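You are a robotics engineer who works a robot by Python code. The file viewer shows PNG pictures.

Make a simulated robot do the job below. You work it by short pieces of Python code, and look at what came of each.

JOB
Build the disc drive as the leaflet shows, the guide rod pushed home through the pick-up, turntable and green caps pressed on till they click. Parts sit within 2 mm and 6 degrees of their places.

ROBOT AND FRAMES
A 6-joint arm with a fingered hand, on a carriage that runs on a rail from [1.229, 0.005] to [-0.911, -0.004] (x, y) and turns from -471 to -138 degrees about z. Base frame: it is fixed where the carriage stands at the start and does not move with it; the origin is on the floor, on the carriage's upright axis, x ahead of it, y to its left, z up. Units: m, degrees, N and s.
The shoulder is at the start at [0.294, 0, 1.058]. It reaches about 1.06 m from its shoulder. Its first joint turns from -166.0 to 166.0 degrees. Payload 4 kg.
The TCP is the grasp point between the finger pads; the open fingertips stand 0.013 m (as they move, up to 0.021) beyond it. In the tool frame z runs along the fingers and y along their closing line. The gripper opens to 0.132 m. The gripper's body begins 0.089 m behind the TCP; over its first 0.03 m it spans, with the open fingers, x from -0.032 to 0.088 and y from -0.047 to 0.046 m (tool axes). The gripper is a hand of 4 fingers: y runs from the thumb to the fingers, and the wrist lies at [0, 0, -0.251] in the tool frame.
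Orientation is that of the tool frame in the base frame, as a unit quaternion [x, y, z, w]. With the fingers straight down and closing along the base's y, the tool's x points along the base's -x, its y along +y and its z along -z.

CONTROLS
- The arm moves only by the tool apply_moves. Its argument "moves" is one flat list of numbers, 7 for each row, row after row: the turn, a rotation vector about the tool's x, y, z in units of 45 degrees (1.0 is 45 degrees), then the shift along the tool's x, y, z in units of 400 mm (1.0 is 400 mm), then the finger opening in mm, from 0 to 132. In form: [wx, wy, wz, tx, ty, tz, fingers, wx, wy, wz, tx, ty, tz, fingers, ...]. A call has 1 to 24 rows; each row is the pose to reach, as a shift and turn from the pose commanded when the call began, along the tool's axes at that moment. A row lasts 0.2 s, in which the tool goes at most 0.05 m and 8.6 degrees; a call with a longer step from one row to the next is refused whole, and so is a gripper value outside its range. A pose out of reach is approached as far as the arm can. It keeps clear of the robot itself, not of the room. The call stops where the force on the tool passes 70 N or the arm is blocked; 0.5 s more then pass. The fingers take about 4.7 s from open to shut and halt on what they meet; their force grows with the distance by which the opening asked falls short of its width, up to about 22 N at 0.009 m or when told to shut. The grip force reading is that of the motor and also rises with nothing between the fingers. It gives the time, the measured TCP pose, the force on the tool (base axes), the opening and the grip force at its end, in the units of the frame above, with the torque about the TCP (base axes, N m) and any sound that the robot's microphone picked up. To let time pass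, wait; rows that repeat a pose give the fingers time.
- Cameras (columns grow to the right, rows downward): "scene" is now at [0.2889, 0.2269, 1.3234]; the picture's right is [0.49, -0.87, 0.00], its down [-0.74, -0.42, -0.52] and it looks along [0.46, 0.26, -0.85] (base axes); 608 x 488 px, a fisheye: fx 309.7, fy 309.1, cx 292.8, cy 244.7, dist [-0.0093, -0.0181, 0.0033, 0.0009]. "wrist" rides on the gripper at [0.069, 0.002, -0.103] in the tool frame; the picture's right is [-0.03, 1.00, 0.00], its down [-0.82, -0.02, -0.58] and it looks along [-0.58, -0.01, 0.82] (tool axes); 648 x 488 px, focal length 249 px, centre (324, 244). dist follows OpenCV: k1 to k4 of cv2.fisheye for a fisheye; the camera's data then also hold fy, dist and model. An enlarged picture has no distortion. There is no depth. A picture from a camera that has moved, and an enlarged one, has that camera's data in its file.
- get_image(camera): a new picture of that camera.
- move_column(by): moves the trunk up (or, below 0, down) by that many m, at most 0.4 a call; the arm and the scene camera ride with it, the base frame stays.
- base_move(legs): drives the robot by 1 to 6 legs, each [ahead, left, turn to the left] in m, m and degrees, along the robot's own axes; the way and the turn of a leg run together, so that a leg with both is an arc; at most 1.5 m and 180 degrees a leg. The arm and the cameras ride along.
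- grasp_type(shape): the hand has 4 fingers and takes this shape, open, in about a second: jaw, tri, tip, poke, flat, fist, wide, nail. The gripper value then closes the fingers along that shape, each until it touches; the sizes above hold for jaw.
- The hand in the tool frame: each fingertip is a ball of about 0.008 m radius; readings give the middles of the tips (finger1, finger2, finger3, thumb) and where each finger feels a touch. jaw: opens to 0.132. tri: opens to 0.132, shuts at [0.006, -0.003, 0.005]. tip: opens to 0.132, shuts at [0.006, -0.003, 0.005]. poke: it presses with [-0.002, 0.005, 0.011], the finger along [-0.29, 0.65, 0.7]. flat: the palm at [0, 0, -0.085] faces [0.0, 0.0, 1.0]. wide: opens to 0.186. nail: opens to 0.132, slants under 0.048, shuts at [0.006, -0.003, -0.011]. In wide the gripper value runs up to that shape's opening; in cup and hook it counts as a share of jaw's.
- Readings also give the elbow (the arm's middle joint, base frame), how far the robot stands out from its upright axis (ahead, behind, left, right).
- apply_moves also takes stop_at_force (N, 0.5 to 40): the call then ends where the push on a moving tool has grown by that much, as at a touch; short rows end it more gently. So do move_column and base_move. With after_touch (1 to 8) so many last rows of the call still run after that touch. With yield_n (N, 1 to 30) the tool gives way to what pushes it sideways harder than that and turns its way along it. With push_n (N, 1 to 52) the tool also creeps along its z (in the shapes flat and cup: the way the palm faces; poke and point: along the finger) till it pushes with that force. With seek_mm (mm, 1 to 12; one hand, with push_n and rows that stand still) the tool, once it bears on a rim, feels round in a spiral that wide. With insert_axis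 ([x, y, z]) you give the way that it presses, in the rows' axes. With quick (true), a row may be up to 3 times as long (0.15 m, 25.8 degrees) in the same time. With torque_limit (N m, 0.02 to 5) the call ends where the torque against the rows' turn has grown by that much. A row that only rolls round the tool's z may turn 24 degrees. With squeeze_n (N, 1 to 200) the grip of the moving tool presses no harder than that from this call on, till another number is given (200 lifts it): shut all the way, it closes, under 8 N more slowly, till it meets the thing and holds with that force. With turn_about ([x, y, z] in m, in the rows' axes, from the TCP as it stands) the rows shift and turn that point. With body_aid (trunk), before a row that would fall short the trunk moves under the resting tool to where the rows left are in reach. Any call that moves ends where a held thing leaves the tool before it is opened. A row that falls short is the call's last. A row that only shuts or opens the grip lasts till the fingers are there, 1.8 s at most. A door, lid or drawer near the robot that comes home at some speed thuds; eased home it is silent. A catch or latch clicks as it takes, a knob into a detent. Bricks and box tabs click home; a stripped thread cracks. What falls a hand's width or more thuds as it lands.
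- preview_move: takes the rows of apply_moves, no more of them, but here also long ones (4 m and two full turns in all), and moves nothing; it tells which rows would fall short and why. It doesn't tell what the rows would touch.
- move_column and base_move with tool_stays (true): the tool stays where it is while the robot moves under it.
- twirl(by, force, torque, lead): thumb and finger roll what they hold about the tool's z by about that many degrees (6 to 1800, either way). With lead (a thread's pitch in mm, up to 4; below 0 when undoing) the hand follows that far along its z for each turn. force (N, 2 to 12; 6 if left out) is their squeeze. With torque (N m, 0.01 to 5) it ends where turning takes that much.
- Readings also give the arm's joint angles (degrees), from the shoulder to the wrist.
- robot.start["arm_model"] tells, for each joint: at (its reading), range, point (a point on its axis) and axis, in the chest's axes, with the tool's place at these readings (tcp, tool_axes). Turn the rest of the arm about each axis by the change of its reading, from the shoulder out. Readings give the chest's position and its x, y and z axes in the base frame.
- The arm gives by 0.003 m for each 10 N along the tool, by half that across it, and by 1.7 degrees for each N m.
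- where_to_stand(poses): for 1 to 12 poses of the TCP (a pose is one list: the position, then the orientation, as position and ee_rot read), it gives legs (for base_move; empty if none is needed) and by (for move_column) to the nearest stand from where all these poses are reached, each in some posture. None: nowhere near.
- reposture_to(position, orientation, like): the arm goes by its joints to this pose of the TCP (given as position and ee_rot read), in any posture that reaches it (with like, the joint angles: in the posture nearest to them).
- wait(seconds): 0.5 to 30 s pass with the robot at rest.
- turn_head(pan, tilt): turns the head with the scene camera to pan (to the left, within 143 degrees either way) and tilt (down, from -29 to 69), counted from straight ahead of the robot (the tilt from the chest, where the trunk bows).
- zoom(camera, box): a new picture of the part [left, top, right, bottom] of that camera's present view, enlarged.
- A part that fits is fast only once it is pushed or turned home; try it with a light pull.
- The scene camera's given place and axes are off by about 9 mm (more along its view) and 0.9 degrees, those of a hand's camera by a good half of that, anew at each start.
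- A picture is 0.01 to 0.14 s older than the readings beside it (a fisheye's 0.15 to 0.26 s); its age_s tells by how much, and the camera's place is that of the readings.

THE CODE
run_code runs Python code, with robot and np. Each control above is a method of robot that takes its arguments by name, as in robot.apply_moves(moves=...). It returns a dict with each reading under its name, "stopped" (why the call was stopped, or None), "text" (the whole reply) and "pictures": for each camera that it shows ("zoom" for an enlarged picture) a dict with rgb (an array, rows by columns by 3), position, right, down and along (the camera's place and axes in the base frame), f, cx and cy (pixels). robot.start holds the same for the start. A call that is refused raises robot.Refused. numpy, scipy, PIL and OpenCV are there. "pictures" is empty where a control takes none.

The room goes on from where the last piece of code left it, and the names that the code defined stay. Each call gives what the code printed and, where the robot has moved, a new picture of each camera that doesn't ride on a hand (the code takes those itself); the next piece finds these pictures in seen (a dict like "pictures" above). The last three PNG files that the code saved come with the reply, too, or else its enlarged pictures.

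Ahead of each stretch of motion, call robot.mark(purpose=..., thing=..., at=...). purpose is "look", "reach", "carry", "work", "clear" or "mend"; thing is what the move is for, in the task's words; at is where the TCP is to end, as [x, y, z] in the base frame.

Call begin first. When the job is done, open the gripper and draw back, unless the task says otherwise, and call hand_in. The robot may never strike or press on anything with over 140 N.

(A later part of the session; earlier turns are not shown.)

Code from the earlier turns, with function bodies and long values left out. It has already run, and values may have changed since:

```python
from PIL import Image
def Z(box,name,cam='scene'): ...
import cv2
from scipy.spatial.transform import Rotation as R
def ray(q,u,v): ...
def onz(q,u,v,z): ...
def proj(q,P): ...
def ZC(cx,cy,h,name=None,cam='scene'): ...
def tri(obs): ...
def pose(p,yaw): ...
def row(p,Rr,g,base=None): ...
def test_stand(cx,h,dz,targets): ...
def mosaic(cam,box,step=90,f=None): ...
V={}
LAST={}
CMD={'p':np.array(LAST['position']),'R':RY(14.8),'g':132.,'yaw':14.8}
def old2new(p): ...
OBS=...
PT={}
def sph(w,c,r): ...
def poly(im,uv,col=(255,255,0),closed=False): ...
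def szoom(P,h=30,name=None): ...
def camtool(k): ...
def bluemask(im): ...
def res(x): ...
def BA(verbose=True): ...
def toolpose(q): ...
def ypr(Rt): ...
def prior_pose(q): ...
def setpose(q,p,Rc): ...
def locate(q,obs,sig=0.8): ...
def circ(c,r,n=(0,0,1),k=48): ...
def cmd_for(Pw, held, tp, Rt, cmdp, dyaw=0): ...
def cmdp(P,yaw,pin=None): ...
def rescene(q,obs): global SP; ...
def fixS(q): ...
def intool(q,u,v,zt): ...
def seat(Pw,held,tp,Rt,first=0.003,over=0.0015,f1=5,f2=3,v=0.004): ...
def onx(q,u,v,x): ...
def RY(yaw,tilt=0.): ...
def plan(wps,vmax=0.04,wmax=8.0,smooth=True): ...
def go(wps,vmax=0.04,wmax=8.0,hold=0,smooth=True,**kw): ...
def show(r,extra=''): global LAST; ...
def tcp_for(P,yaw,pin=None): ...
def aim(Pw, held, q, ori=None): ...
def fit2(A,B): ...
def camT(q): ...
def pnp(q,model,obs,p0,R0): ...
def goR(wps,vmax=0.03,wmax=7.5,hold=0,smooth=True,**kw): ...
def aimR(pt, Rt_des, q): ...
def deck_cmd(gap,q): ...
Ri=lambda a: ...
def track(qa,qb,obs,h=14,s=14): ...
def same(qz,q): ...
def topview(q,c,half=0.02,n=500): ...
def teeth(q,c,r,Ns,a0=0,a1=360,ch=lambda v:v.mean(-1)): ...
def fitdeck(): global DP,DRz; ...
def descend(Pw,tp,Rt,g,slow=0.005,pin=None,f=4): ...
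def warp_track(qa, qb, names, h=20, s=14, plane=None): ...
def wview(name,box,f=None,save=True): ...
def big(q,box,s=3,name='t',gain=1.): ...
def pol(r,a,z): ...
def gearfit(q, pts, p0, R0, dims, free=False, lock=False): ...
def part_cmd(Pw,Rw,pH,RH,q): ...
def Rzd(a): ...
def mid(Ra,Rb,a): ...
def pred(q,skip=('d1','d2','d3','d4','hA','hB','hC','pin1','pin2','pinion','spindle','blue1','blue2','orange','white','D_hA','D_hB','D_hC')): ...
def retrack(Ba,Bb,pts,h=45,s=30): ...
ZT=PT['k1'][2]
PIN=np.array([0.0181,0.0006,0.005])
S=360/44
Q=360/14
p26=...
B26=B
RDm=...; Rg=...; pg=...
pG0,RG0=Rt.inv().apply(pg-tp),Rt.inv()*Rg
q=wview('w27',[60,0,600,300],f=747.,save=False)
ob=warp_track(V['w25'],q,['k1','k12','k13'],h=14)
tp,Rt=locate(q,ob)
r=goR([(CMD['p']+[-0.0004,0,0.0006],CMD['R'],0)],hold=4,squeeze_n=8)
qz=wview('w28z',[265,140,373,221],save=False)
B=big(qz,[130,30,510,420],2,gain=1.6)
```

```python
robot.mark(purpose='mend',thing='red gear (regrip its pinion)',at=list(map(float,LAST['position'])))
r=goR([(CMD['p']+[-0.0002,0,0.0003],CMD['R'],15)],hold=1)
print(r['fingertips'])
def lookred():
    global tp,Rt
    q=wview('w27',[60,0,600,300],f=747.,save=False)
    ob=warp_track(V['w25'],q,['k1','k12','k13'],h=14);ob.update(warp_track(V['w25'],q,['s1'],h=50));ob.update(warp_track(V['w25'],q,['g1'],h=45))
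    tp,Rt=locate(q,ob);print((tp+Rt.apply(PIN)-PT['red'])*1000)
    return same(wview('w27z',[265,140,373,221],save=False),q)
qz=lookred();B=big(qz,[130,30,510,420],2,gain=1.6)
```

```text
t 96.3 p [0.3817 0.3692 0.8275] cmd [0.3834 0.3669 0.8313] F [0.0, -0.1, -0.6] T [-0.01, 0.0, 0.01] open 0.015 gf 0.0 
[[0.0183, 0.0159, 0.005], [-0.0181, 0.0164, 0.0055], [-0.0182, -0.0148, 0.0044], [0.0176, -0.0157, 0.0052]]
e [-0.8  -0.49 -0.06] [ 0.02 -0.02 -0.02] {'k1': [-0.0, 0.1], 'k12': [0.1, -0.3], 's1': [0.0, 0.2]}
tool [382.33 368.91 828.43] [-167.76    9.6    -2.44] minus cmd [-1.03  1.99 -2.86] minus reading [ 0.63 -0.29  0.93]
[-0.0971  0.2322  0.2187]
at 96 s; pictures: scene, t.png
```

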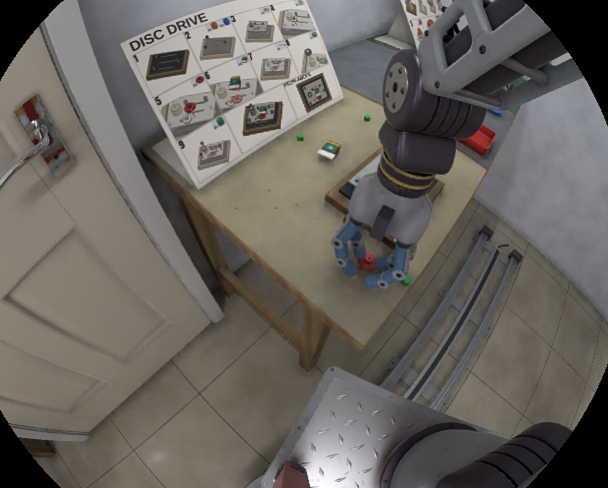

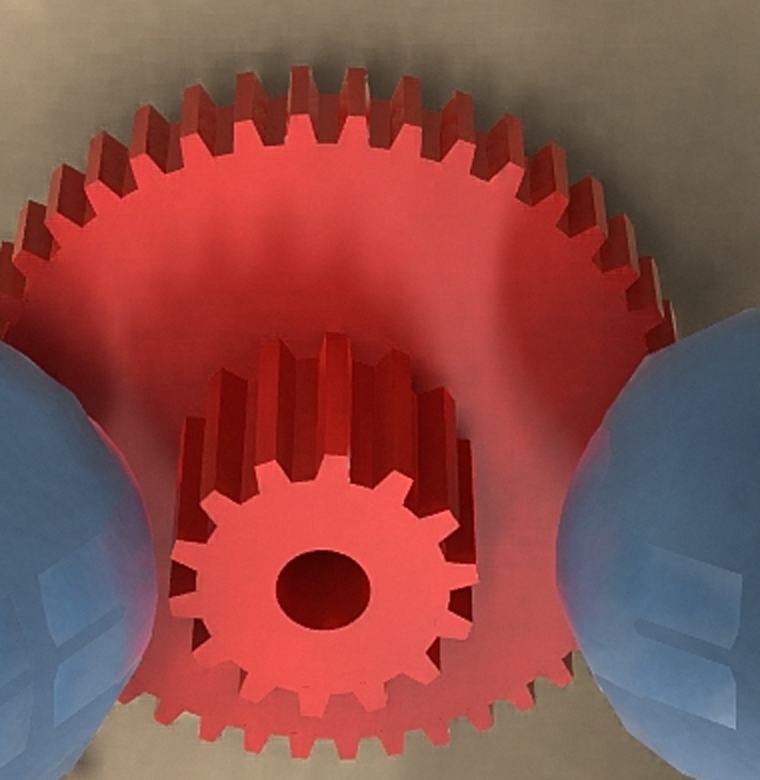

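```python
def retrack(Ba,Bb,pts,h=28,s=16,shift=(0,0),pose=None):
    out=[];ga,gb=[x['rgb'].astype(np.float32) for x in (Ba,Bb)]
    for k,a,(u,v) in pts:
        u2,v2=u+shift[0],v+shift[1]
        A=cv2.getRectSubPix(Ba['rgb'],(2*h+1,2*h+1),(u,v)) if k!='h' else cv2.getRectSubPix(Ba['rgb'],(171,171),(u,v))
        n=A.shape[0]+2*s;Bq=cv2.getRectSubPix(Bb['rgb'],(n,n),(u2,v2))
        m=cv2.matchTemplate(Bq,A,cv2.TM_CCOEFF_NORMED);_,mx,_,(x,y)=cv2.minMaxLoc(m)
        if 0<x<2*s and 0<y<2*s and mx>0.8:
            sub=lambda l,c,r:0.5*(l-r)/(l-2*c+r)
            out.append((k,a,(float(u2+x-s+sub(*m[y,x-1:x+2])),float(v2+y-s+sub(*m[y-1:y+2,x])))))
    return out
B=big(qz,[130,30,510,420],3,gain=1.6,name=None)
pts=retrack(B26,B,p26,shift=(323*1.5-530,589.5*1.5-849),s=28);print(len(pts))
pG,RG,_=gearfit(camT(B),pts,pG0,RG0,RDm)
top=lambda p,Rr:p+Rr.apply([0,0,RDm[4]])
print(top(pG0,RG0)*1000,top(pG,RG)*1000,(RG0.inv()*RG).as_rotvec(degrees=True),'pin rel top, world',Rt.apply(PIN-top(pG,RG))*1000,Rt.apply(PIN-top(pG0,RG0))*1000)
```

```text
21
rms 1.5619677097738334 sd [0.0533 0.0433 0.107  0.1661 0.1522 0.0822]
[18.5905  0.055   4.729 ] [17.4697 -1.1411  5.1325] [0.3959 0.157  2.5609] pin rel top, world [ 0.9933 -1.568   0.0332] [-0.4039 -0.6448 -0.1792]
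at 96 s; pictures: none, as the robot has not moved
```

```python
r=goR([(CMD['p']+[-0.0008,0.0011,-0.00055],CMD['R'],15)],hold=1)
qz=wview('w27z',[265,140,373,221],save=False);B27=B;p27=pts
B=big(qz,[130,30,510,420],3,gain=1.6,name=None)
pts=retrack(B27,B,p27,shift=(25,-15),s=32);print(len(pts))
pG,RG,_=gearfit(camT(B),pts,pG,RG,RDm);d=Rt.apply(PIN-top(pG,RG));print(d*1000)
if -0.0009<d[2]<-0.0002 and np.abs(d[:2]).max()<0.001:
    r=goR([(CMD['p'],CMD['R'],0)],hold=3,squeeze_n=8)
    print(r['fingertips'])
    qz=wview('w28z',[265,140,373,221],save=False)
_=big(qz,[130,30,510,420],2,gain=1.6)
```

```text
t 96.8 p [0.3832 0.3686 0.8267] cmd [0.3826 0.368  0.8307] F [-0.5, -0.5, -0.2] T [-0.01, 0.0, 0.02] open 0.015 gf 0.1 
2
code58:10: RuntimeWarning: invalid value encountered in sqrt
  print('rms',rms,'sd',np.sqrt(np.diag(C))[:6]*rms*[1e3,1e3,1e3,57,57,57])
rms 1.351863812538059e-09 sd [   nan 0.0019 0.006  0.0092    nan    nan]
[-0.2717 -0.2881 -3.9237]
at 97 s; pictures: scene, t.png
```

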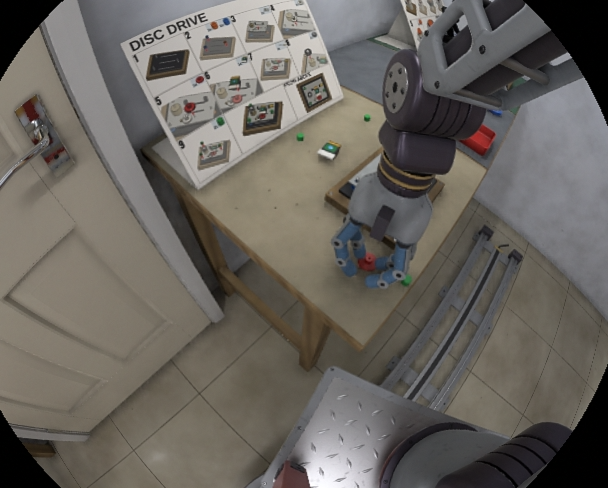

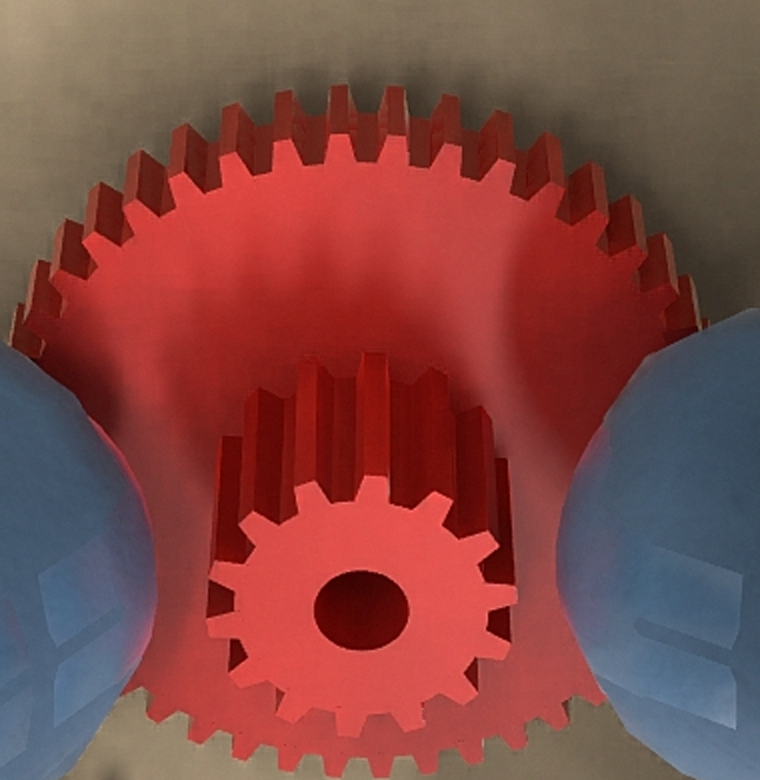

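```python
def holeshift(Ba,Bb,pts):
    u,v=[p[2] for p in pts if p[0]=='h'][0]
    A=cv2.getRectSubPix(Ba['rgb'],(191,171),(u,v));m=cv2.matchTemplate(Bb['rgb'],A,cv2.TM_CCOEFF_NORMED);x,y=cv2.minMaxLoc(m)[3]
    return x+95-u,y+85-v
pts=retrack(B26,B,p26,shift=holeshift(B26,B,p26),s=30);print(len(pts))
pG,RG,_=gearfit(camT(B),pts,pG0,RG0,RDm);d=Rt.apply(PIN-top(pG,RG));print(d*1000,top(pG,RG)*1000)
_=lookred()
```

```text
34
rms 1.1404334228016533 sd [0.0311 0.017  0.0622 0.0781 0.063  0.0306]
[ 0.9607 -0.0578 -0.9882] [17.0163  0.349   4.1844]
e [ 0.16  0.04 -0.8 ] [-0.02 -0.03 -0.09] {'k1': [0.2, -0.1], 'k12': [-0.6, -0.2], 's1': [0.3, 0.2]}
tool [382.34 370.4  827.42] [-167.75    9.7    -2.37] minus cmd [-0.22  2.38 -3.32] minus reading [-0.86  1.8   0.72]
[-0.0978  1.7342 -0.8191]
at 97 s; pictures: 481_zoom.png, 482_zoom.png, 483_zoom.png
```

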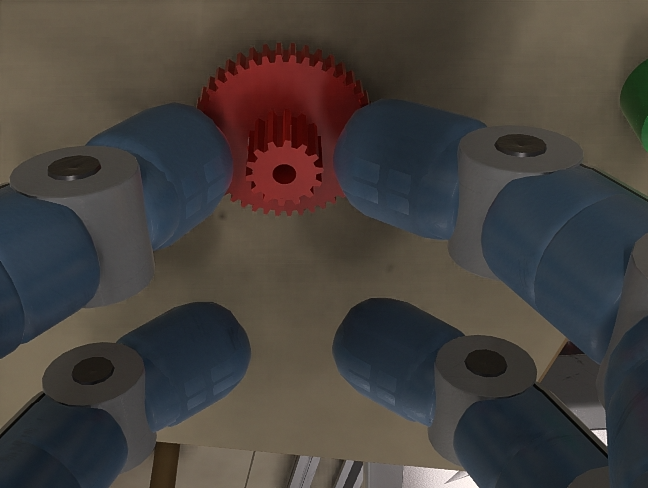

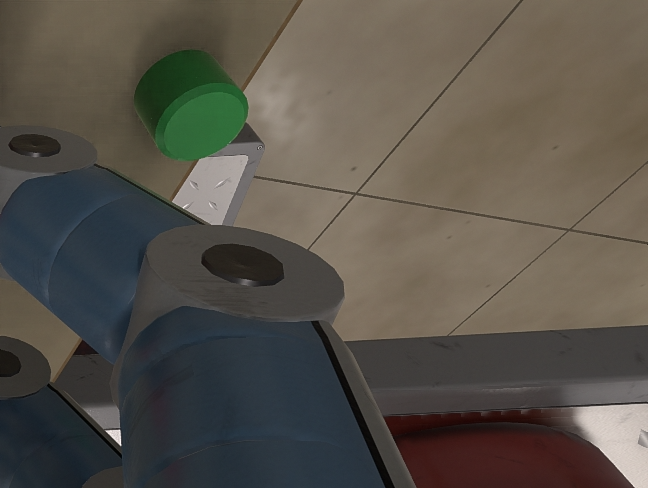

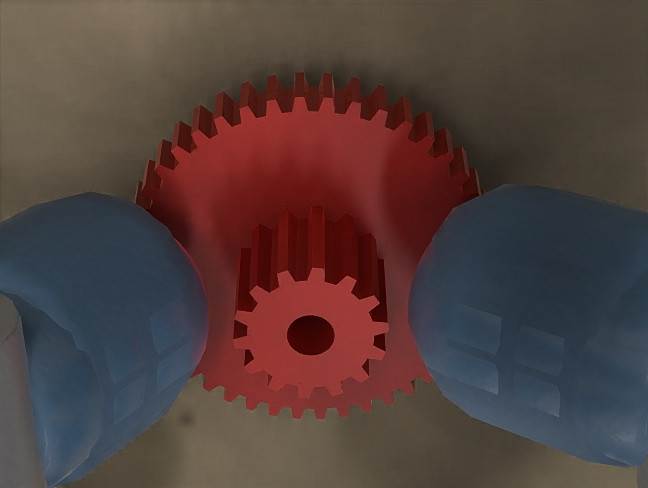

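```python
r=goR([(CMD['p']+[-0.0008,-0.0001,0.0002],CMD['R'],15)],hold=1)
def fitred(p,Rr):
    global B,qz
    qz=wview('w27z',[265,140,373,221],save=False);B=big(qz,[130,30,510,420],3,gain=1.6,name=None)
    pts=retrack(B26,B,p26,shift=holeshift(B26,B,p26),s=34);print(len(pts))
    return gearfit(camT(B),pts,p,Rr,RDm)[:2]
pG,RG=fitred(pG0,RG0);d=Rt.apply(PIN-top(pG,RG));print(d*1000)
if -0.00095<d[2]<-0.0001 and np.abs(d[:2]).max()<0.0011:
    r=goR([(CMD['p'],CMD['R'],0)],hold=3,squeeze_n=8)
    print(r['fingertips'])
    qz=wview('w28z',[265,140,373,221],save=False)
_=big(qz,[130,30,510,420],2,gain=1.6)
```

```text
t 97.4 p [0.3813 0.369  0.8282] cmd [0.3818 0.3679 0.8309] F [-0.4, -0.1, 0.0] T [0.01, 0.01, 0.04] open 0.015 gf 0.1 
38
rms 1.1378405307497816 sd [0.0271 0.0161 0.0564 0.074  0.0583 0.0295]
[-0.5455 -0.3679 -1.0536]
at 97 s; pictures: scene, t.png
```

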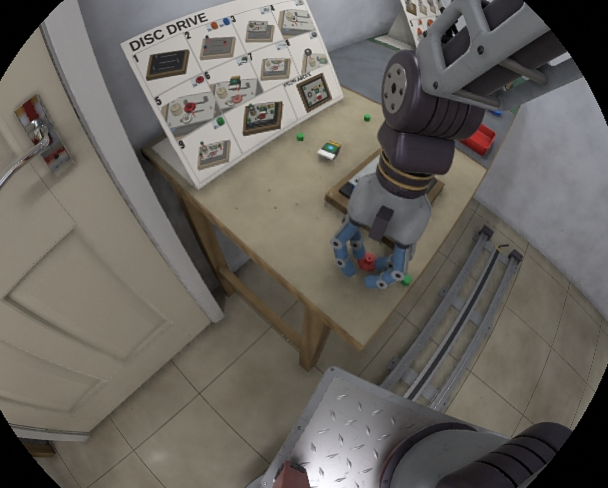

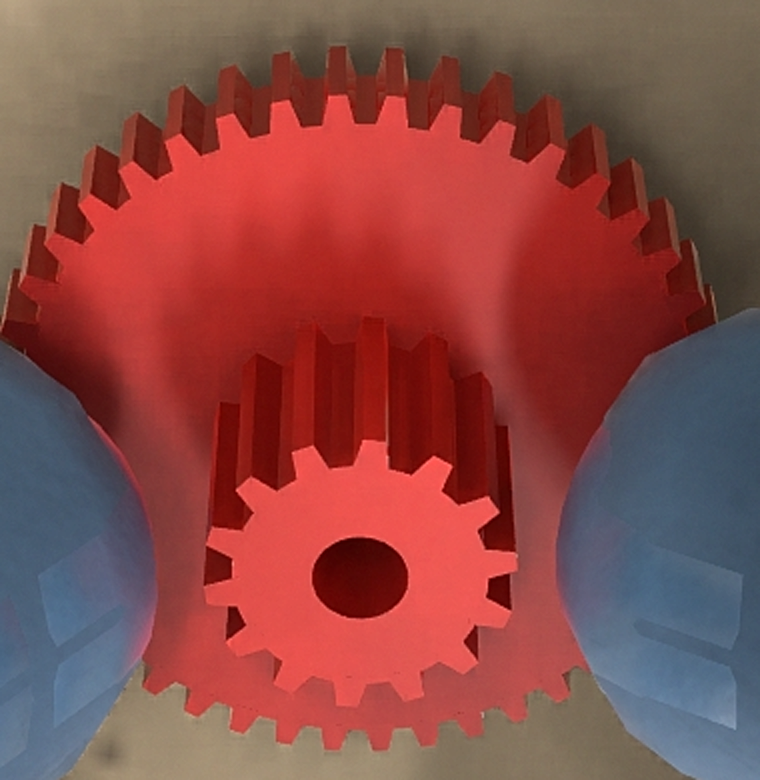

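```python
c=CMD['p']+[0.0001,0,0.00055]
mv=row(c,CMD['R'],15)+row(c,CMD['R'],0)*4
CMD.update(p=c,g=0)
r=show(robot.apply_moves(moves=mv,squeeze_n=8));print(r['fingertips'])
pG,RG=fitred(pG0,RG0);d=Rt.apply(PIN-top(pG,RG));print(d*1000,(RG0.inv()*RG).as_rotvec(degrees=True))
_=big(qz,[130,30,510,420],2,gain=1.6)
```

```text
t 99.3 p [0.3822 0.369  0.8282] cmd [0.3819 0.3679 0.8315] F [0.0, 0.3, 1.1] T [0.01, -0.01, 0.01] open 0.0048 gf 8.0 
    | mean force: [-0.69, 0.03, 1.22] | touch: [[0.0211, 0.0124, 0.0148], -, -, [0.0186, -0.0131, 0.0134]]
[[0.0175, 0.0133, 0.0054], [-0.0187, 0.005, 0.0047], [-0.0183, -0.0062, 0.0038], [0.018, -0.0114, 0.0062]]
34
rms 8.531764215918741 sd [0.2892 0.1583 0.6046 0.9426 0.641  0.2265]
[-0.686  -0.9545 -0.5117] [1.5807 0.4363 0.9883]
at 99 s; pictures: scene, t.png
```

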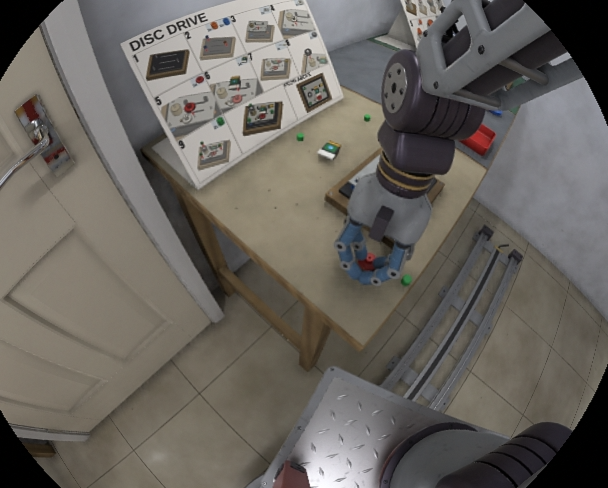

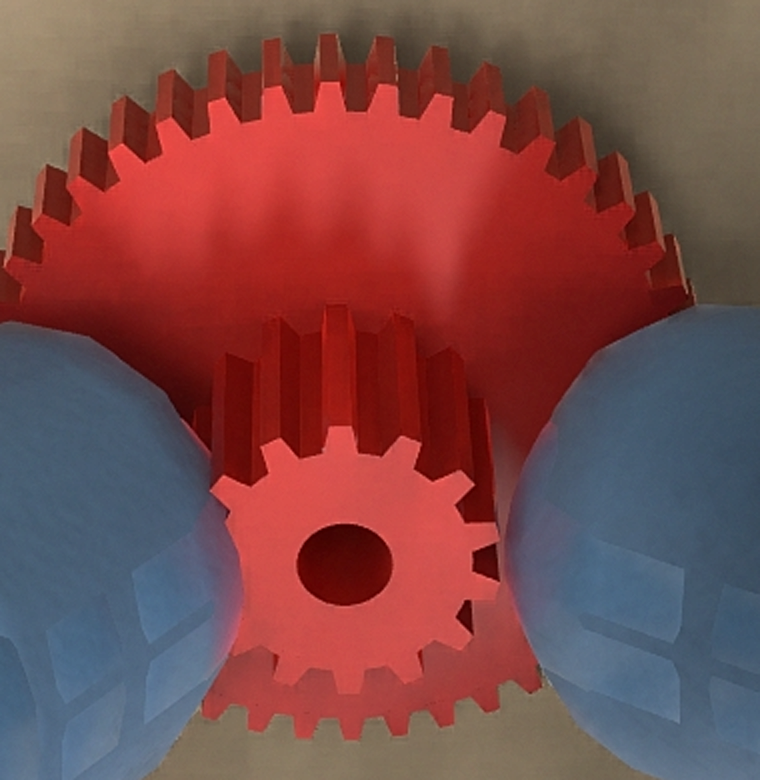

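```python
r=goR([(CMD['p']+[0.0001,0.0004,0.0009],CMD['R'],15)],hold=2)
pG,RG=fitred(pG0,RG0);d=Rt.apply(PIN-top(pG,RG));print(d*1000)
if -0.0001<d[2]<0.001 and abs(d[0])<0.0009 and abs(d[1])<0.0018:
    r=goR([(CMD['p'],CMD['R'],0)],hold=3,squeeze_n=8)
    print(r['fingertips'])
    pG,RG=fitred(pG0,RG0);d=Rt.apply(PIN-top(pG,RG));print(d*1000,(RG0.inv()*RG).as_rotvec(degrees=True))
_=big(qz,[130,30,510,420],2,gain=1.6)
```

```text
t 100.5 p [0.3807 0.3686 0.8281] cmd [0.382  0.3683 0.8324] F [0.1, 0.8, 0.2] T [0.0, -0.01, -0.02] open 0.0155 gf 0.0 
    | mean force: [0.24, 0.09, -0.11]
29
rms 5.100224884849414 sd [0.1829 0.0918 0.3925 0.5224 0.3925 0.1359]
[-0.4351 -2.6641  0.4602]
at 101 s; pictures: scene, t.png
```

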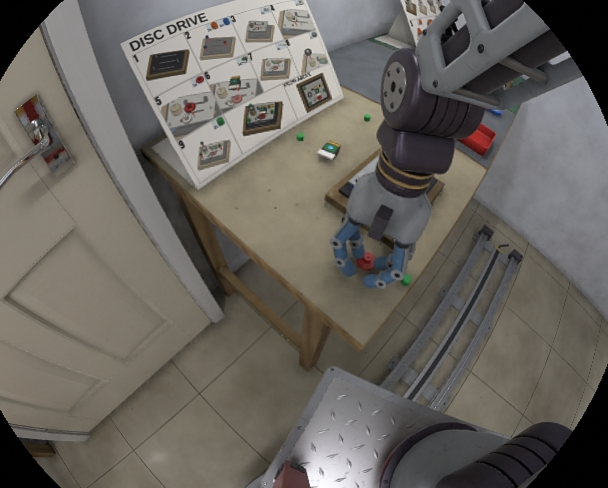

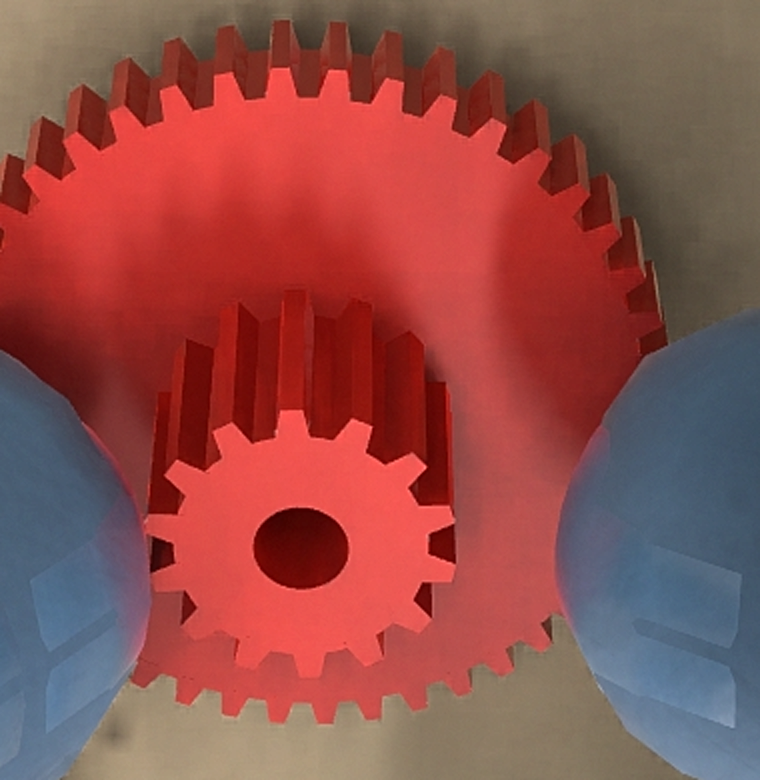

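```python
def fitred(p,Rr):
    global B,qz
    qz=wview('w27z',[265,140,373,221],save=False);B=big(qz,[130,30,510,420],3,gain=1.6,name=None)
    w=camT(B);rw,rp,h0,hw,H,da=RDm
    M=np.array([{'wt':pol(rw,a,hw),'wb':pol(rw,a,h0),'pt':pol(rp,a,H),'pb':pol(rp,a,hw),'h':pol(0,0,H)}[k] for k,a,_ in p26])
    sh=holeshift(B26,B,p26);uv=proj(w,p+Rr.apply(M));uv+=np.array(p26[-1][2])+sh-uv[-1]
    for s in (26,8):
        pts=sum([retrack(B26,B,[pt],shift=u-np.array(pt[2]),s=s) for pt,u in zip(p26,uv)],[])
        p,Rr,_=gearfit(w,pts,p,Rr,RDm);uv=proj(w,p+Rr.apply(M))
    print(len(pts),'points')
    return p,Rr
r=goR([(CMD['p']+[0.0003,0.0023,0],CMD['R'],15)],hold=1)
pG,RG=fitred(pG,RG);d=Rt.apply(PIN-top(pG,RG));print(d*1000)
if -0.0001<d[2]<0.001 and abs(d[0])<0.0009 and abs(d[1])<0.0018:
    r=goR([(CMD['p'],CMD['R'],0)],hold=3,squeeze_n=8)
    print(r['fingertips'])
    pG,RG=fitred(pG,RG);d=Rt.apply(PIN-top(pG,RG));print(d*1000,(RG0.inv()*RG).as_rotvec(degrees=True))
_=big(qz,[130,30,510,420],2,gain=1.6)
```

```text
t 101.0 p [0.3808 0.371  0.8294] cmd [0.3823 0.3706 0.8324] F [-0.3, 0.3, -1.0] T [-0.01, -0.02, 0.01] open 0.0155 gf 0.0 
rms 6.828213840812589 sd [0.2451 0.1203 0.5172 0.6915 0.5208 0.1799]
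rms 1.1132463703751627 sd [0.0408 0.0197 0.0859 0.1122 0.0863 0.0297]
28 points
[ 0.3526 -0.574   0.5684]
t 102.8 p [0.3808 0.371  0.8297] cmd [0.3823 0.3706 0.8324] F [-1.5, 0.6, 1.0] T [0.03, 0.0, 0.01] open 0.0028 gf 7.1 
    | mean force: [-0.06, 0.11, 0.71] | touch: [[0.0183, 0.004, 0.0063], -, -, [0.0187, -0.0046, 0.0059]]
[[0.0179, 0.0102, 0.0053], [-0.0175, 0.0046, 0.0053], [-0.0183, -0.0061, 0.004], [0.0183, -0.0104, 0.0048]]
rms 1.2270323276787045 sd [0.0465 0.0251 0.0994 0.1396 0.1041 0.0386]
rms 1.2106867991799848 sd [0.0456 0.025  0.0974 0.1396 0.1025 0.0384]
24 points
[ 0.254  -0.3525  0.9136] [0.4291 0.9611 2.2456]
at 103 s; pictures: scene, t.png
```

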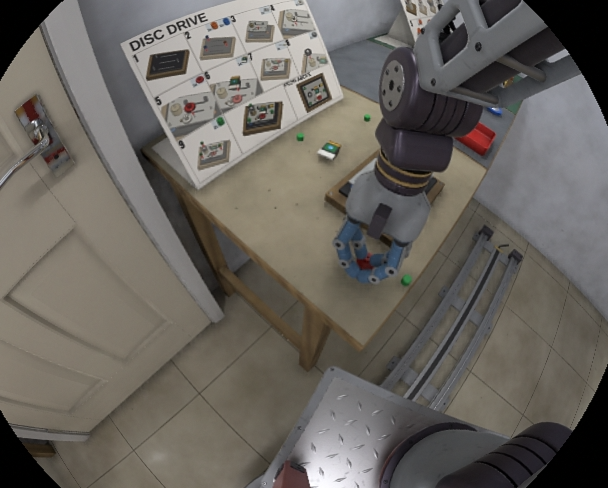

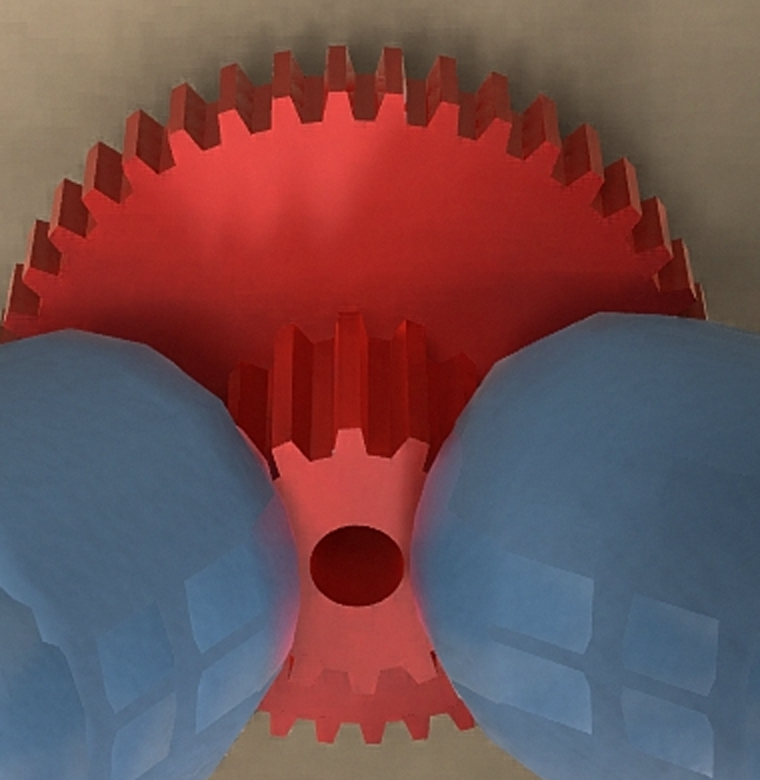

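```python
robot.mark(purpose='carry',thing='red gear',at=list(map(float,tcp_for(PT['D_pin2']+[0,0,0.004],(-168,10)))))
pG1,RG1=pG,RG
r=goR([(CMD['p']+[0,0,0.008],CMD['R'],0)],vmax=0.003,hold=4)
pG,RG=fitred(pG,RG);d=Rt.apply(PIN-top(pG,RG));print(d*1000,(RG1.inv()*RG).as_rotvec(degrees=True))
_=big(qz,[130,30,510,420],2,gain=1.6)
Pw=onz(V['w24'],991,987,DP[2]+0.0141);print((Pw-PT['D_pin1'])*1000,teeth(V['w24'],Pw,0.0055,[14]),teeth(V['w24'],Pw-[0,0,0.010],0.0119,[36]))
```

```text
t 104.0 p [0.3822 0.3729 0.8364] cmd [0.3823 0.3706 0.8391] F [-0.2, 0.1, 0.9] T [0.06, 0.01, -0.02] open 0.0002 gf 5.2 STOP stopped in row 5: the held thing left the tool; the commanded pose is now the measured one
    | mean force: [0.01, 0.03, 0.25] | stopped in row 5: the held thing left the tool; the commanded pose is now the measured one
Traceback (most recent call last):
  File "code78", line 4, in <module>
    pG,RG=fitred(pG,RG);d=Rt.apply(PIN-top(pG,RG));print(d*1000,(RG1.inv()*RG).as_rotvec(degrees=True))
          ~~~~~~^^^^^^^
  File "code77", line 9, in fitred
    p,Rr,_=gearfit(w,pts,p,Rr,RDm);uv=proj(w,p+Rr.apply(M))
           ~~~~~~~^^^^^^^^^^^^^^^^
  File "code58", line 8, in gearfit
    s=least_squares(f,np.zeros(12),x_scale=0.001,loss='soft_l1',f_scale=2);x=s.x
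  File "code58", line 7, in f
    return np.r_[(proj(q,p0+x[:3]+(R.from_rotvec(x[3:6])*R0).apply(M))-np.array([p[2] for p in pts])).ravel(),x[6:12]/[0.001,0.001,0.001,0.001,0.00001,0.003],(x[2:5]*1e6 if lock else [])]
                                  ~~~~~~~~~~~~~~~~~~~~~~~~~~~~~~~~^^^
ValueError: Expected input of shape (3,) or (P, 3), got (0,).
at 104 s; pictures: scene, 499_zoom.png
```

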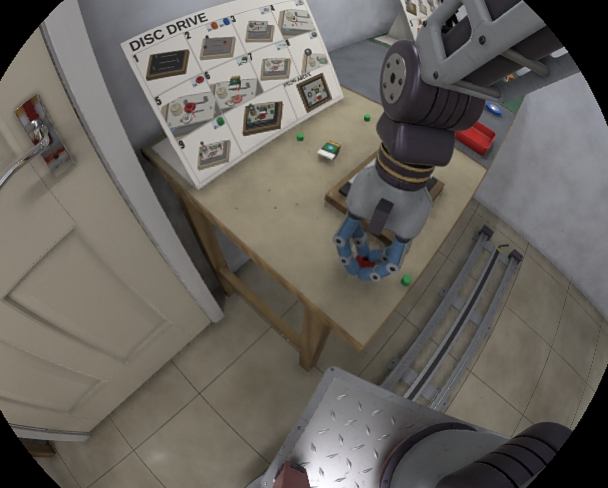

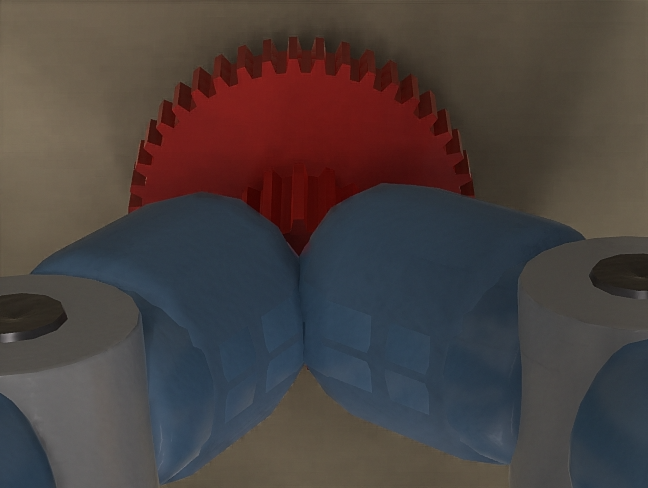

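```python
CMD.update(p=np.array(LAST['position']),R=R.from_quat(LAST['ee_rot']));OFF=np.zeros(3)
o=(-180,22);PR=np.array([0.3985,0.3755,ZT+0.008])
robot.mark(purpose='mend',thing='red gear (regrip by its rim)',at=list(map(float,tcp_for(PR,o))))
r=goR([(cmdp(PR+[0,0,0.021],o),RY(*o),38)],wmax=2.5,hold=2)
q=wview('w29',[60,0,600,300],f=747.);pred(q)
```

```text
t 106.1 p [0.3823 0.3745 0.8437] cmd [0.3836 0.3761 0.8427] F [-0.4, 0.6, 0.2] T [0.02, 0.01, 0.0] open 0.0364 gf 0.0 
    | mean force: [-0.13, -0.22, -0.13]
{'g1': (1207, 401), 'k1': (348, 387), 'k5': (495, 735), 'k6': (752, 553), 'red': (803, 519), 's1': (897, 102), 'k12': (720, 295), 'k13': (509, 379)}
at 106 s; pictures: scene, w29.png
```

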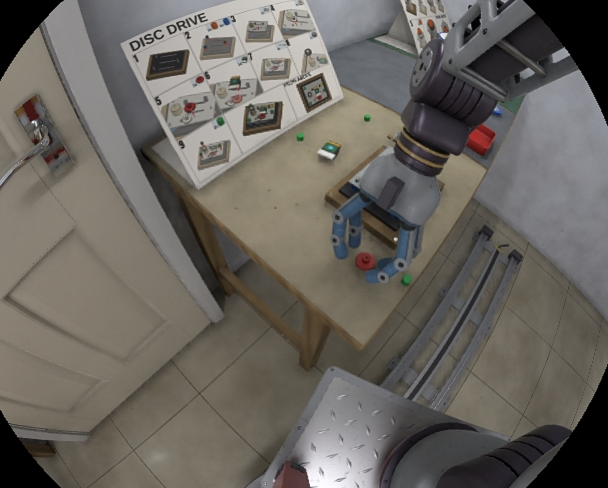

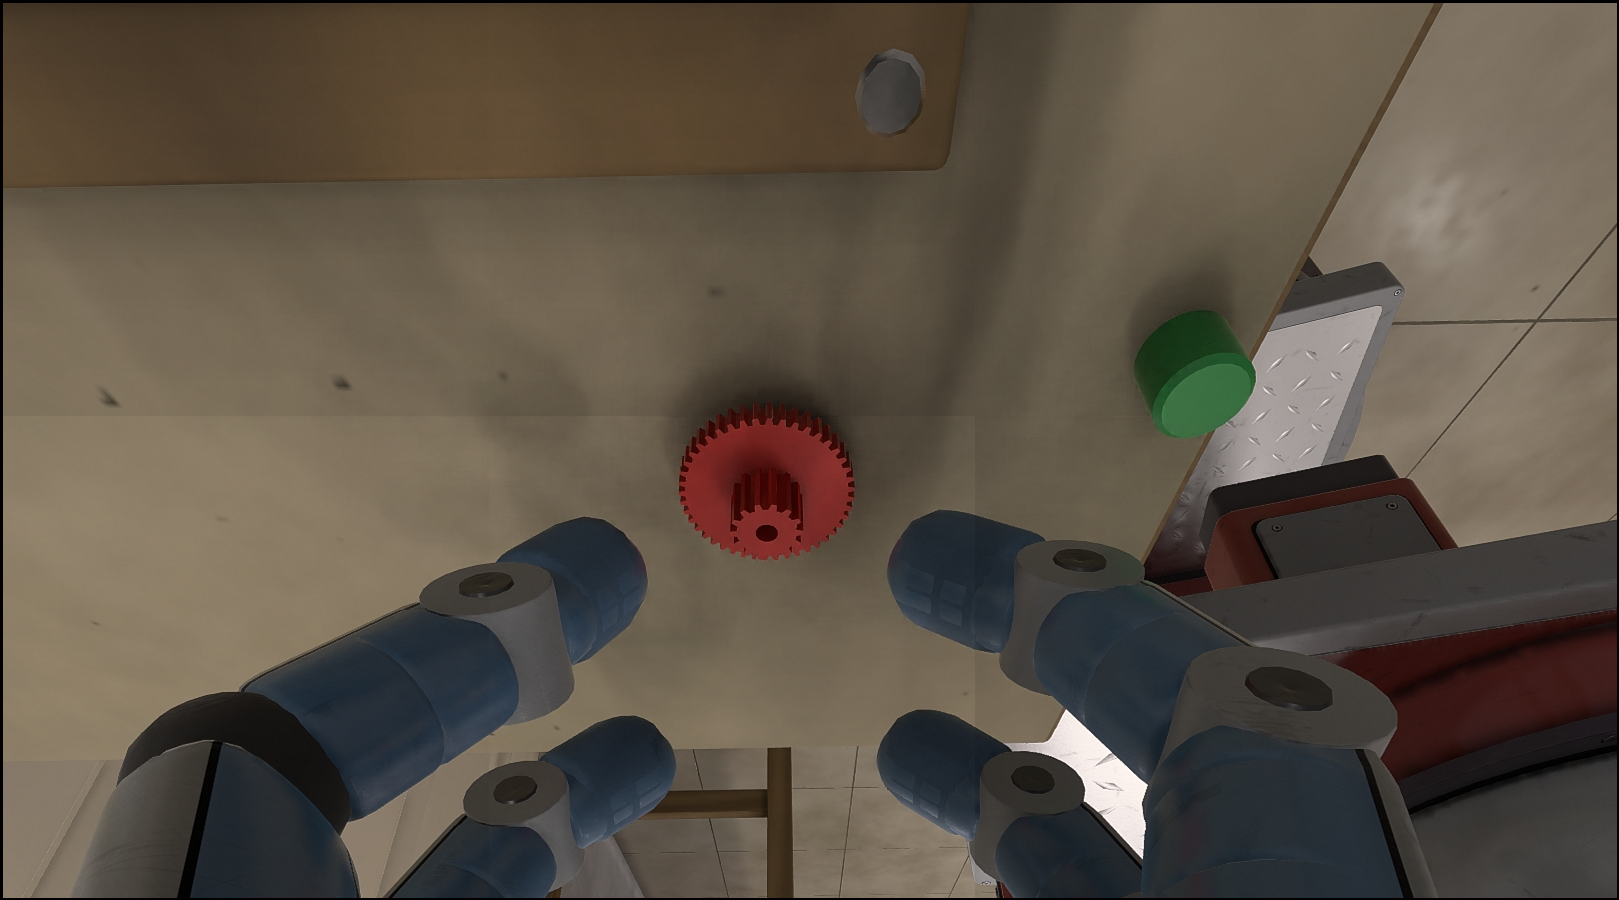

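```python
OBS['w29']=dict(s1=(892,96),k1=(341.5,383.5),k12=(715,292),k13=(503,376),g1=(1206,399))
tp,Rt=locate(V['w29'],OBS['w29']);OFF=tp-CMD['p']
PT['red2']=onz(V['w29'],766.5,533,PT['red'][2]);print((PT['red2']-PT['red'])*1000)
PIN=np.array([0.018,0.0002,0.005])
r=descend(np.r_[PT['red2'][:2],ZT+0.0068],tp,Rt,35,slow=0.004,f=5)
q=wview('w30',[60,0,600,300],f=747.,save=False)
ob=warp_track(V['w29'],q,['k1','k12','k13','red2'],h=14);ob.update(warp_track(V['w29'],q,['s1'],h=55));print(ob)
tp,Rt=locate(q,ob);print((tp+Rt.apply(PIN)-np.r_[PT['red2'][:2],ZT])*1000,r['fingertips'])
Image.fromarray(q['rgb'][350:750,450:1100]).save('t.png')
```

```text
e [-0.6  -0.79 -0.2 ] [0.09 0.12 0.05] {'s1': [0.0, -0.4], 'k1': [-0.1, 0.3], 'k12': [0.3, 0.0], 'k13': [0.3, 0.1], 'g1': [-0.4, 0.1]}
tool [382.41 376.46 843.04] [-179.81   22.3     0.11] minus cmd [-1.18  0.36  0.31] minus reading [ 0.11  1.96 -0.66]
[-3.2765  5.2703  0.    ]
delta [ -1.2838   0.5178 -22.4736]
t 108.1 p [0.3824 0.3763 0.8245] cmd [0.3823 0.3766 0.8236] F [-0.3, -1.2, 1.6] T [-0.04, -0.01, -0.01] open 0.0352 gf 0.0 STOP stopped in row 6: the force on the tool changed by as much as was asked; the commanded pose now lies on the row's line, as far along as the tool got
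    | touch: [[0.0227, 0.025, 0.0148], -, -, -] | stopped in row 6: the force on the tool changed by as much as was asked; the commanded pose now lies on the row's line, as far along as the tool got
{'k1': (297.1, 458.5), 'k12': (706.7, 365.1), 'k13': (474.1, 449.8), 'red2': (764.5, 618.8)}
e [-0.01  1.48 -0.06] [0.08 0.01 0.04] {'k1': [-0.4, 0.0], 'k12': [0.2, -0.3], 'k13': [0.5, 0.6], 'red2': [-0.5, -0.3]}
tool [381.84 376.22 824.16] [-179.71   22.08   -0.12] minus cmd [-0.47 -0.4   0.61] minus reading [-0.56 -0.08 -0.34]
[ 0.7534 -0.7753 10.4575] [[0.0178, 0.0262, 0.0052], [-0.0179, 0.0265, 0.0044], [-0.0191, -0.0255, 0.0048], [0.0185, -0.0267, 0.0054]]
at 108 s; pictures: scene, t.png
```

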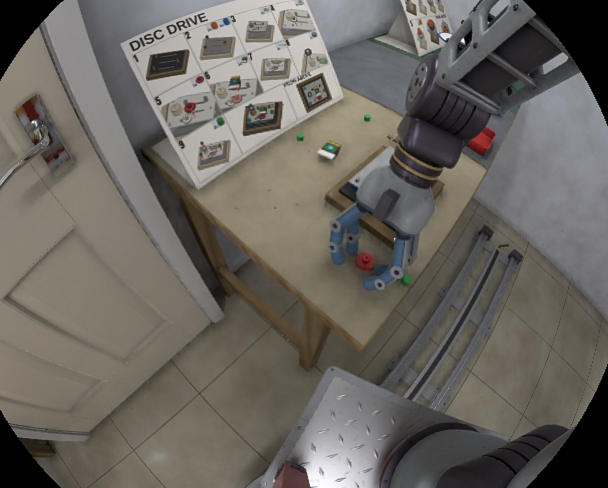

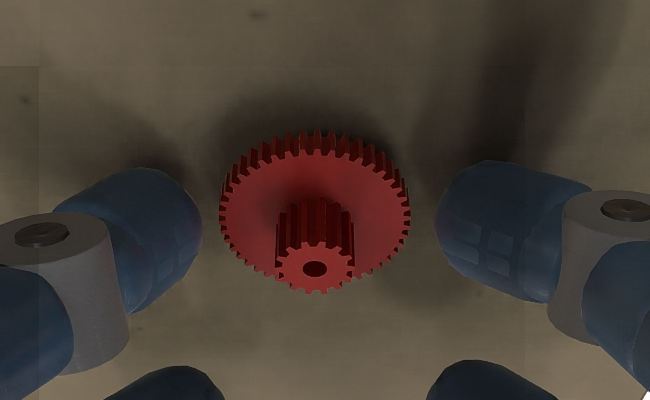

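```python
o=(-170,5)
PR=np.r_[PT['red2'][:2],ZT]
robot.mark(purpose='mend',thing='red gear (regrip with the nails)',at=list(map(float,tcp_for(PR+[0,0,0.015],o))))
r=goR([(cmdp(PR+[0,0,0.034],o),RY(*o),36)],wmax=4)
r=show(robot.grasp_type(shape='nail'));print(r['fingertips']);CMD['g']=r['opening']*1000
r=goR([(CMD['p'],CMD['R'],22)],hold=2);print(r['fingertips'])
q=wview('w31',[160,100,480,260],f=747.)
hs=szoom(PR+[0,0,0.03],40,'hs')
```

```text
t 109.5 p [0.3799 0.3729 0.8425] cmd [0.3798 0.3737 0.8425] F [-0.2, 0.0, 0.2] T [-0.03, 0.0, 0.02] open 0.0349 gf 0.0 
t 110.4 p [0.38   0.3727 0.8424] cmd [0.3798 0.3737 0.8425] F [0.3, 0.0, 0.3] T [-0.04, -0.02, 0.0] open 0.122 gf 0.1 
[[0.0184, 0.0724, 0.0061], [-0.0178, 0.0716, 0.0067], [-0.0177, -0.072, 0.0064], [0.0182, -0.0716, 0.0068]]
t 113.5 p [0.38   0.3727 0.8424] cmd [0.3798 0.3737 0.8425] F [-0.5, 1.2, 0.0] T [-0.01, -0.02, -0.01] open 0.022 gf 0.1 
    | mean force: [0.03, -0.08, -0.14]
[[0.0178, 0.0183, -0.011], [-0.0173, 0.0192, -0.01], [-0.0179, -0.0184, -0.0111], [0.0182, -0.0187, -0.0103]]
at 114 s; pictures: scene, w31.png, hs.png
```

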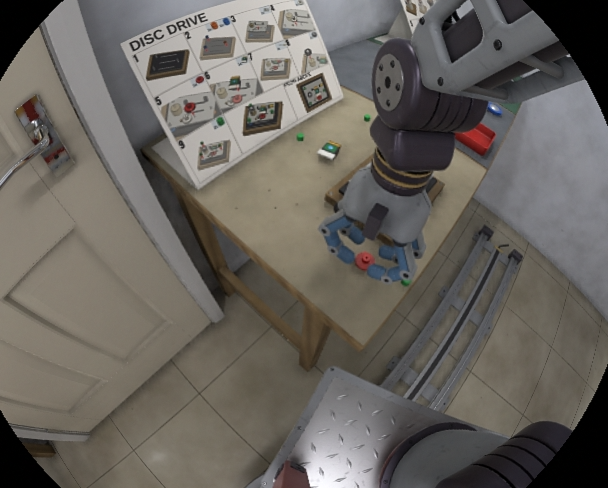

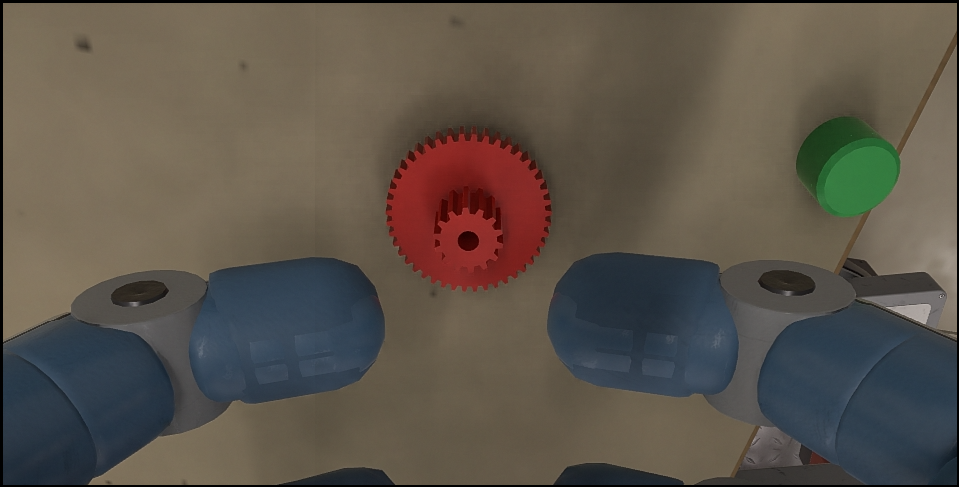

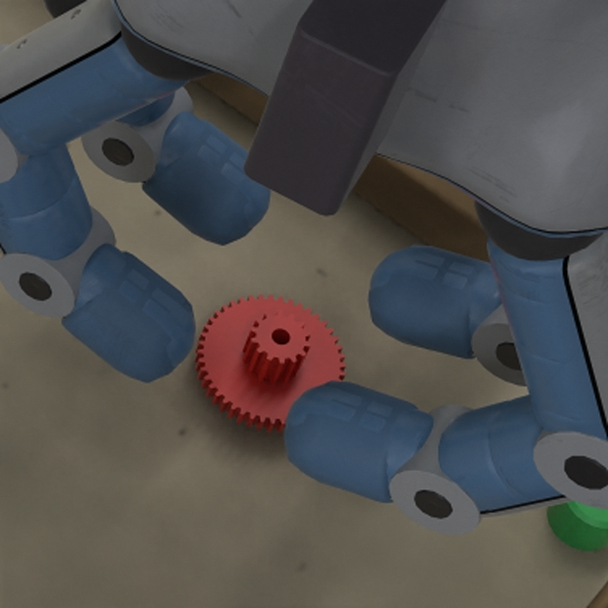

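```python
q=V['w31']
ob=warp_track(V['w29'],q,['k1','k12','k13','red2'],h=14);print(ob)
tp,Rt=locate(q,ob);OFF=tp-CMD['p']
PINN=np.array([0.018,0.0,-0.0107])
o=(-175,12)
r=goR([(aim(PR+[0,0,0.025],PINN,q,o),RY(*o),18)],vmax=0.01)
r=goR([(aim(PR+[0,0,0.0145],PINN,q,o),RY(*o),18)],vmax=0.0015,stop_at_force=2.5)
print(r['fingertips'])
def lookred():
    global tp,Rt
    q=wview('w32',[60,0,600,300],f=747.,save=False)
    ob=warp_track(V['w29'],q,['k1','k12','k13'],h=14);ob.update(warp_track(V['w25'],q,['s1'],h=55));ob.update(warp_track(V['w29'],q,['g1'],h=50))
    tp,Rt=locate(q,ob);print((tp+Rt.apply(PINN)-PR)*1000)
    return same(wview('w32z',[250,135,390,240],save=False),q)
qz=lookred();Image.fromarray(qz['rgb']).save('t.png')
```

```text
{'k1': (83.0, 44.7), 'k12': (455.7, 21.9), 'k13': (243.3, 66.0), 'red2': (468.0, 240.9)}
e [-1.09  0.63 -0.26] [ 0.01  0.03 -0.  ] {'k1': [-0.1, 0.0], 'k12': [0.3, 0.4], 'k13': [-0.0, 0.1], 'red2': [-0.2, -0.4]}
tool [379.94 373.73 842.68] [-169.67    4.87   -0.98] minus cmd [0.14 0.07 0.14] minus reading [-0.06  1.03  0.28]
t 114.5 p [0.3744 0.3757 0.8207] cmd [0.376  0.3749 0.8204] F [-0.3, 0.4, 0.1] T [0.0, -0.01, 0.0] open 0.0183 gf 0.2 
t 116.5 p [0.3748 0.3738 0.8132] cmd [0.376  0.3749 0.8129] F [0.1, 0.2, 0.7] T [0.01, -0.02, -0.02] open 0.0178 gf 0.0 STOP stopped in row 7: the force on the tool changed by as much as was asked; the commanded pose now lies on the row's line, as far along as the tool got
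    | stopped in row 7: the force on the tool changed by as much as was asked; the commanded pose now lies on the row's line, as far along as the tool got
[[0.0182, 0.0173, -0.0113], [-0.018, 0.0165, -0.0111], [-0.0189, -0.0169, -0.011], [0.0182, -0.0165, -0.0111]]
e [-0.04 -1.07 -0.62] [ 0.04 -0.04  0.09] {'k1': [-0.3, -0.6], 'k12': [0.3, -0.4], 'k13': [0.2, 0.9], 's1': [-0.2, 0.4], 'g1': [0.3, -0.5]}
tool [374.43 374.69 812.76] [-175.01   11.85   -0.89] minus cmd [-1.57 -0.26 -0.17] minus reading [-0.37  0.89 -0.44]
[-1.7028 -0.4994 17.2173]
at 116 s; pictures: scene, t.png
```

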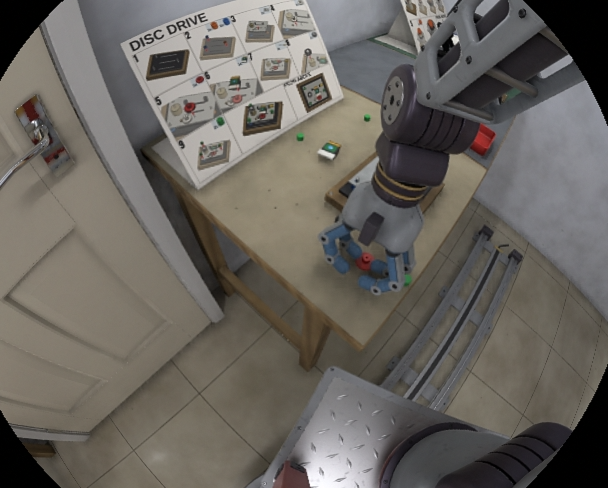

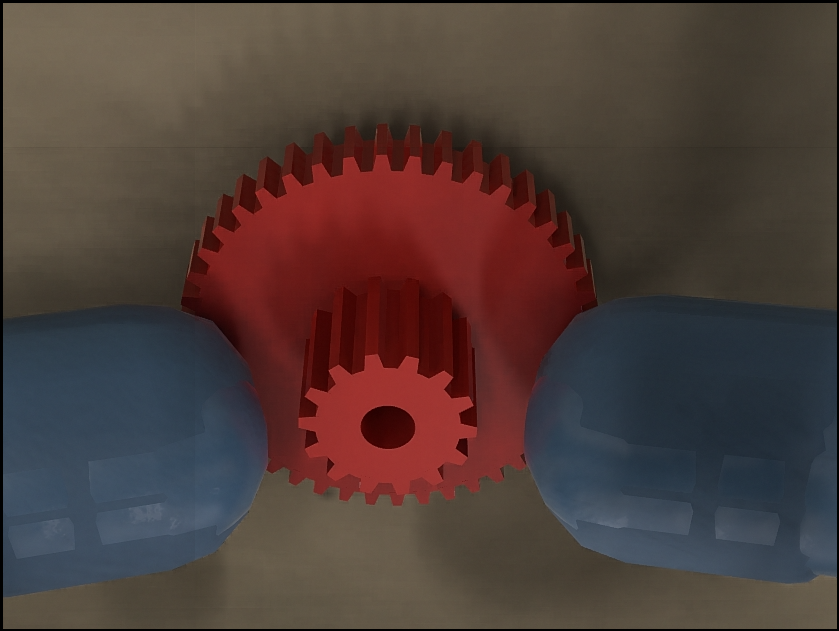

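```python
r=goR([(CMD['p']+[0.0013,0.0004,0.0001],CMD['R'],18)],hold=1)
qz=lookred();d=(tp+Rt.apply(PINN)-PR)*1000
if abs(d[0])<0.9 and 16.9<d[2]<17.9:
    r=goR([(CMD['p'],CMD['R'],0)],hold=3,squeeze_n=5);print(r['fingertips']);qz=lookred()
Image.fromarray(qz['rgb']).save('t.png')
```

```text
t 117.1 p [0.3762 0.3737 0.8123] cmd [0.3773 0.3753 0.813 ] F [-0.7, 0.6, 0.3] T [0.0, 0.03, 0.01] open 0.0177 gf 0.0 
e [-0.72 -0.04 -1.36] [0.08 0.03 0.03] {'k1': [-0.1, -0.1], 'k12': [0.1, 0.2], 'k13': [0.1, 0.1], 'g1': [-0.1, -0.3]}
tool [376.75 375.49 812.93] [-175.07   11.94   -0.86] minus cmd [-0.56  0.14 -0.1 ] minus reading [0.55 1.79 0.63]
[ 0.6234  0.2794 17.3583]
t 118.9 p [0.3761 0.3736 0.8122] cmd [0.3773 0.3753 0.813 ] F [-0.2, 0.1, 0.6] T [0.0, 0.04, 0.02] open 0.0031 gf 5.6 
    | mean force: [-0.02, -0.03, 0.58] | touch: [[0.0179, 0.0038, -0.0109], -, -, [0.0193, -0.0056, -0.011]]
[[0.0178, 0.0099, -0.0115], [-0.0181, 0.0062, -0.012], [-0.0185, -0.0059, -0.012], [0.0186, -0.0112, -0.0117]]
e [-0.74 -0.08 -1.51] [ 0.07 -0.06  0.02] {'k1': [-0.2, 0.1], 'k12': [0.5, -0.3], 'k13': [-0.1, -0.1], 's1': [-0.2, 0.4], 'g1': [0.1, -0.4]}
tool [376.51 375.43 812.7 ] [-175.08   11.85   -0.88] minus cmd [-0.79  0.08 -0.33] minus reading [0.41 1.83 0.5 ]
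[ 0.3781  0.2164 17.1528]
at 119 s; pictures: scene, t.png
```

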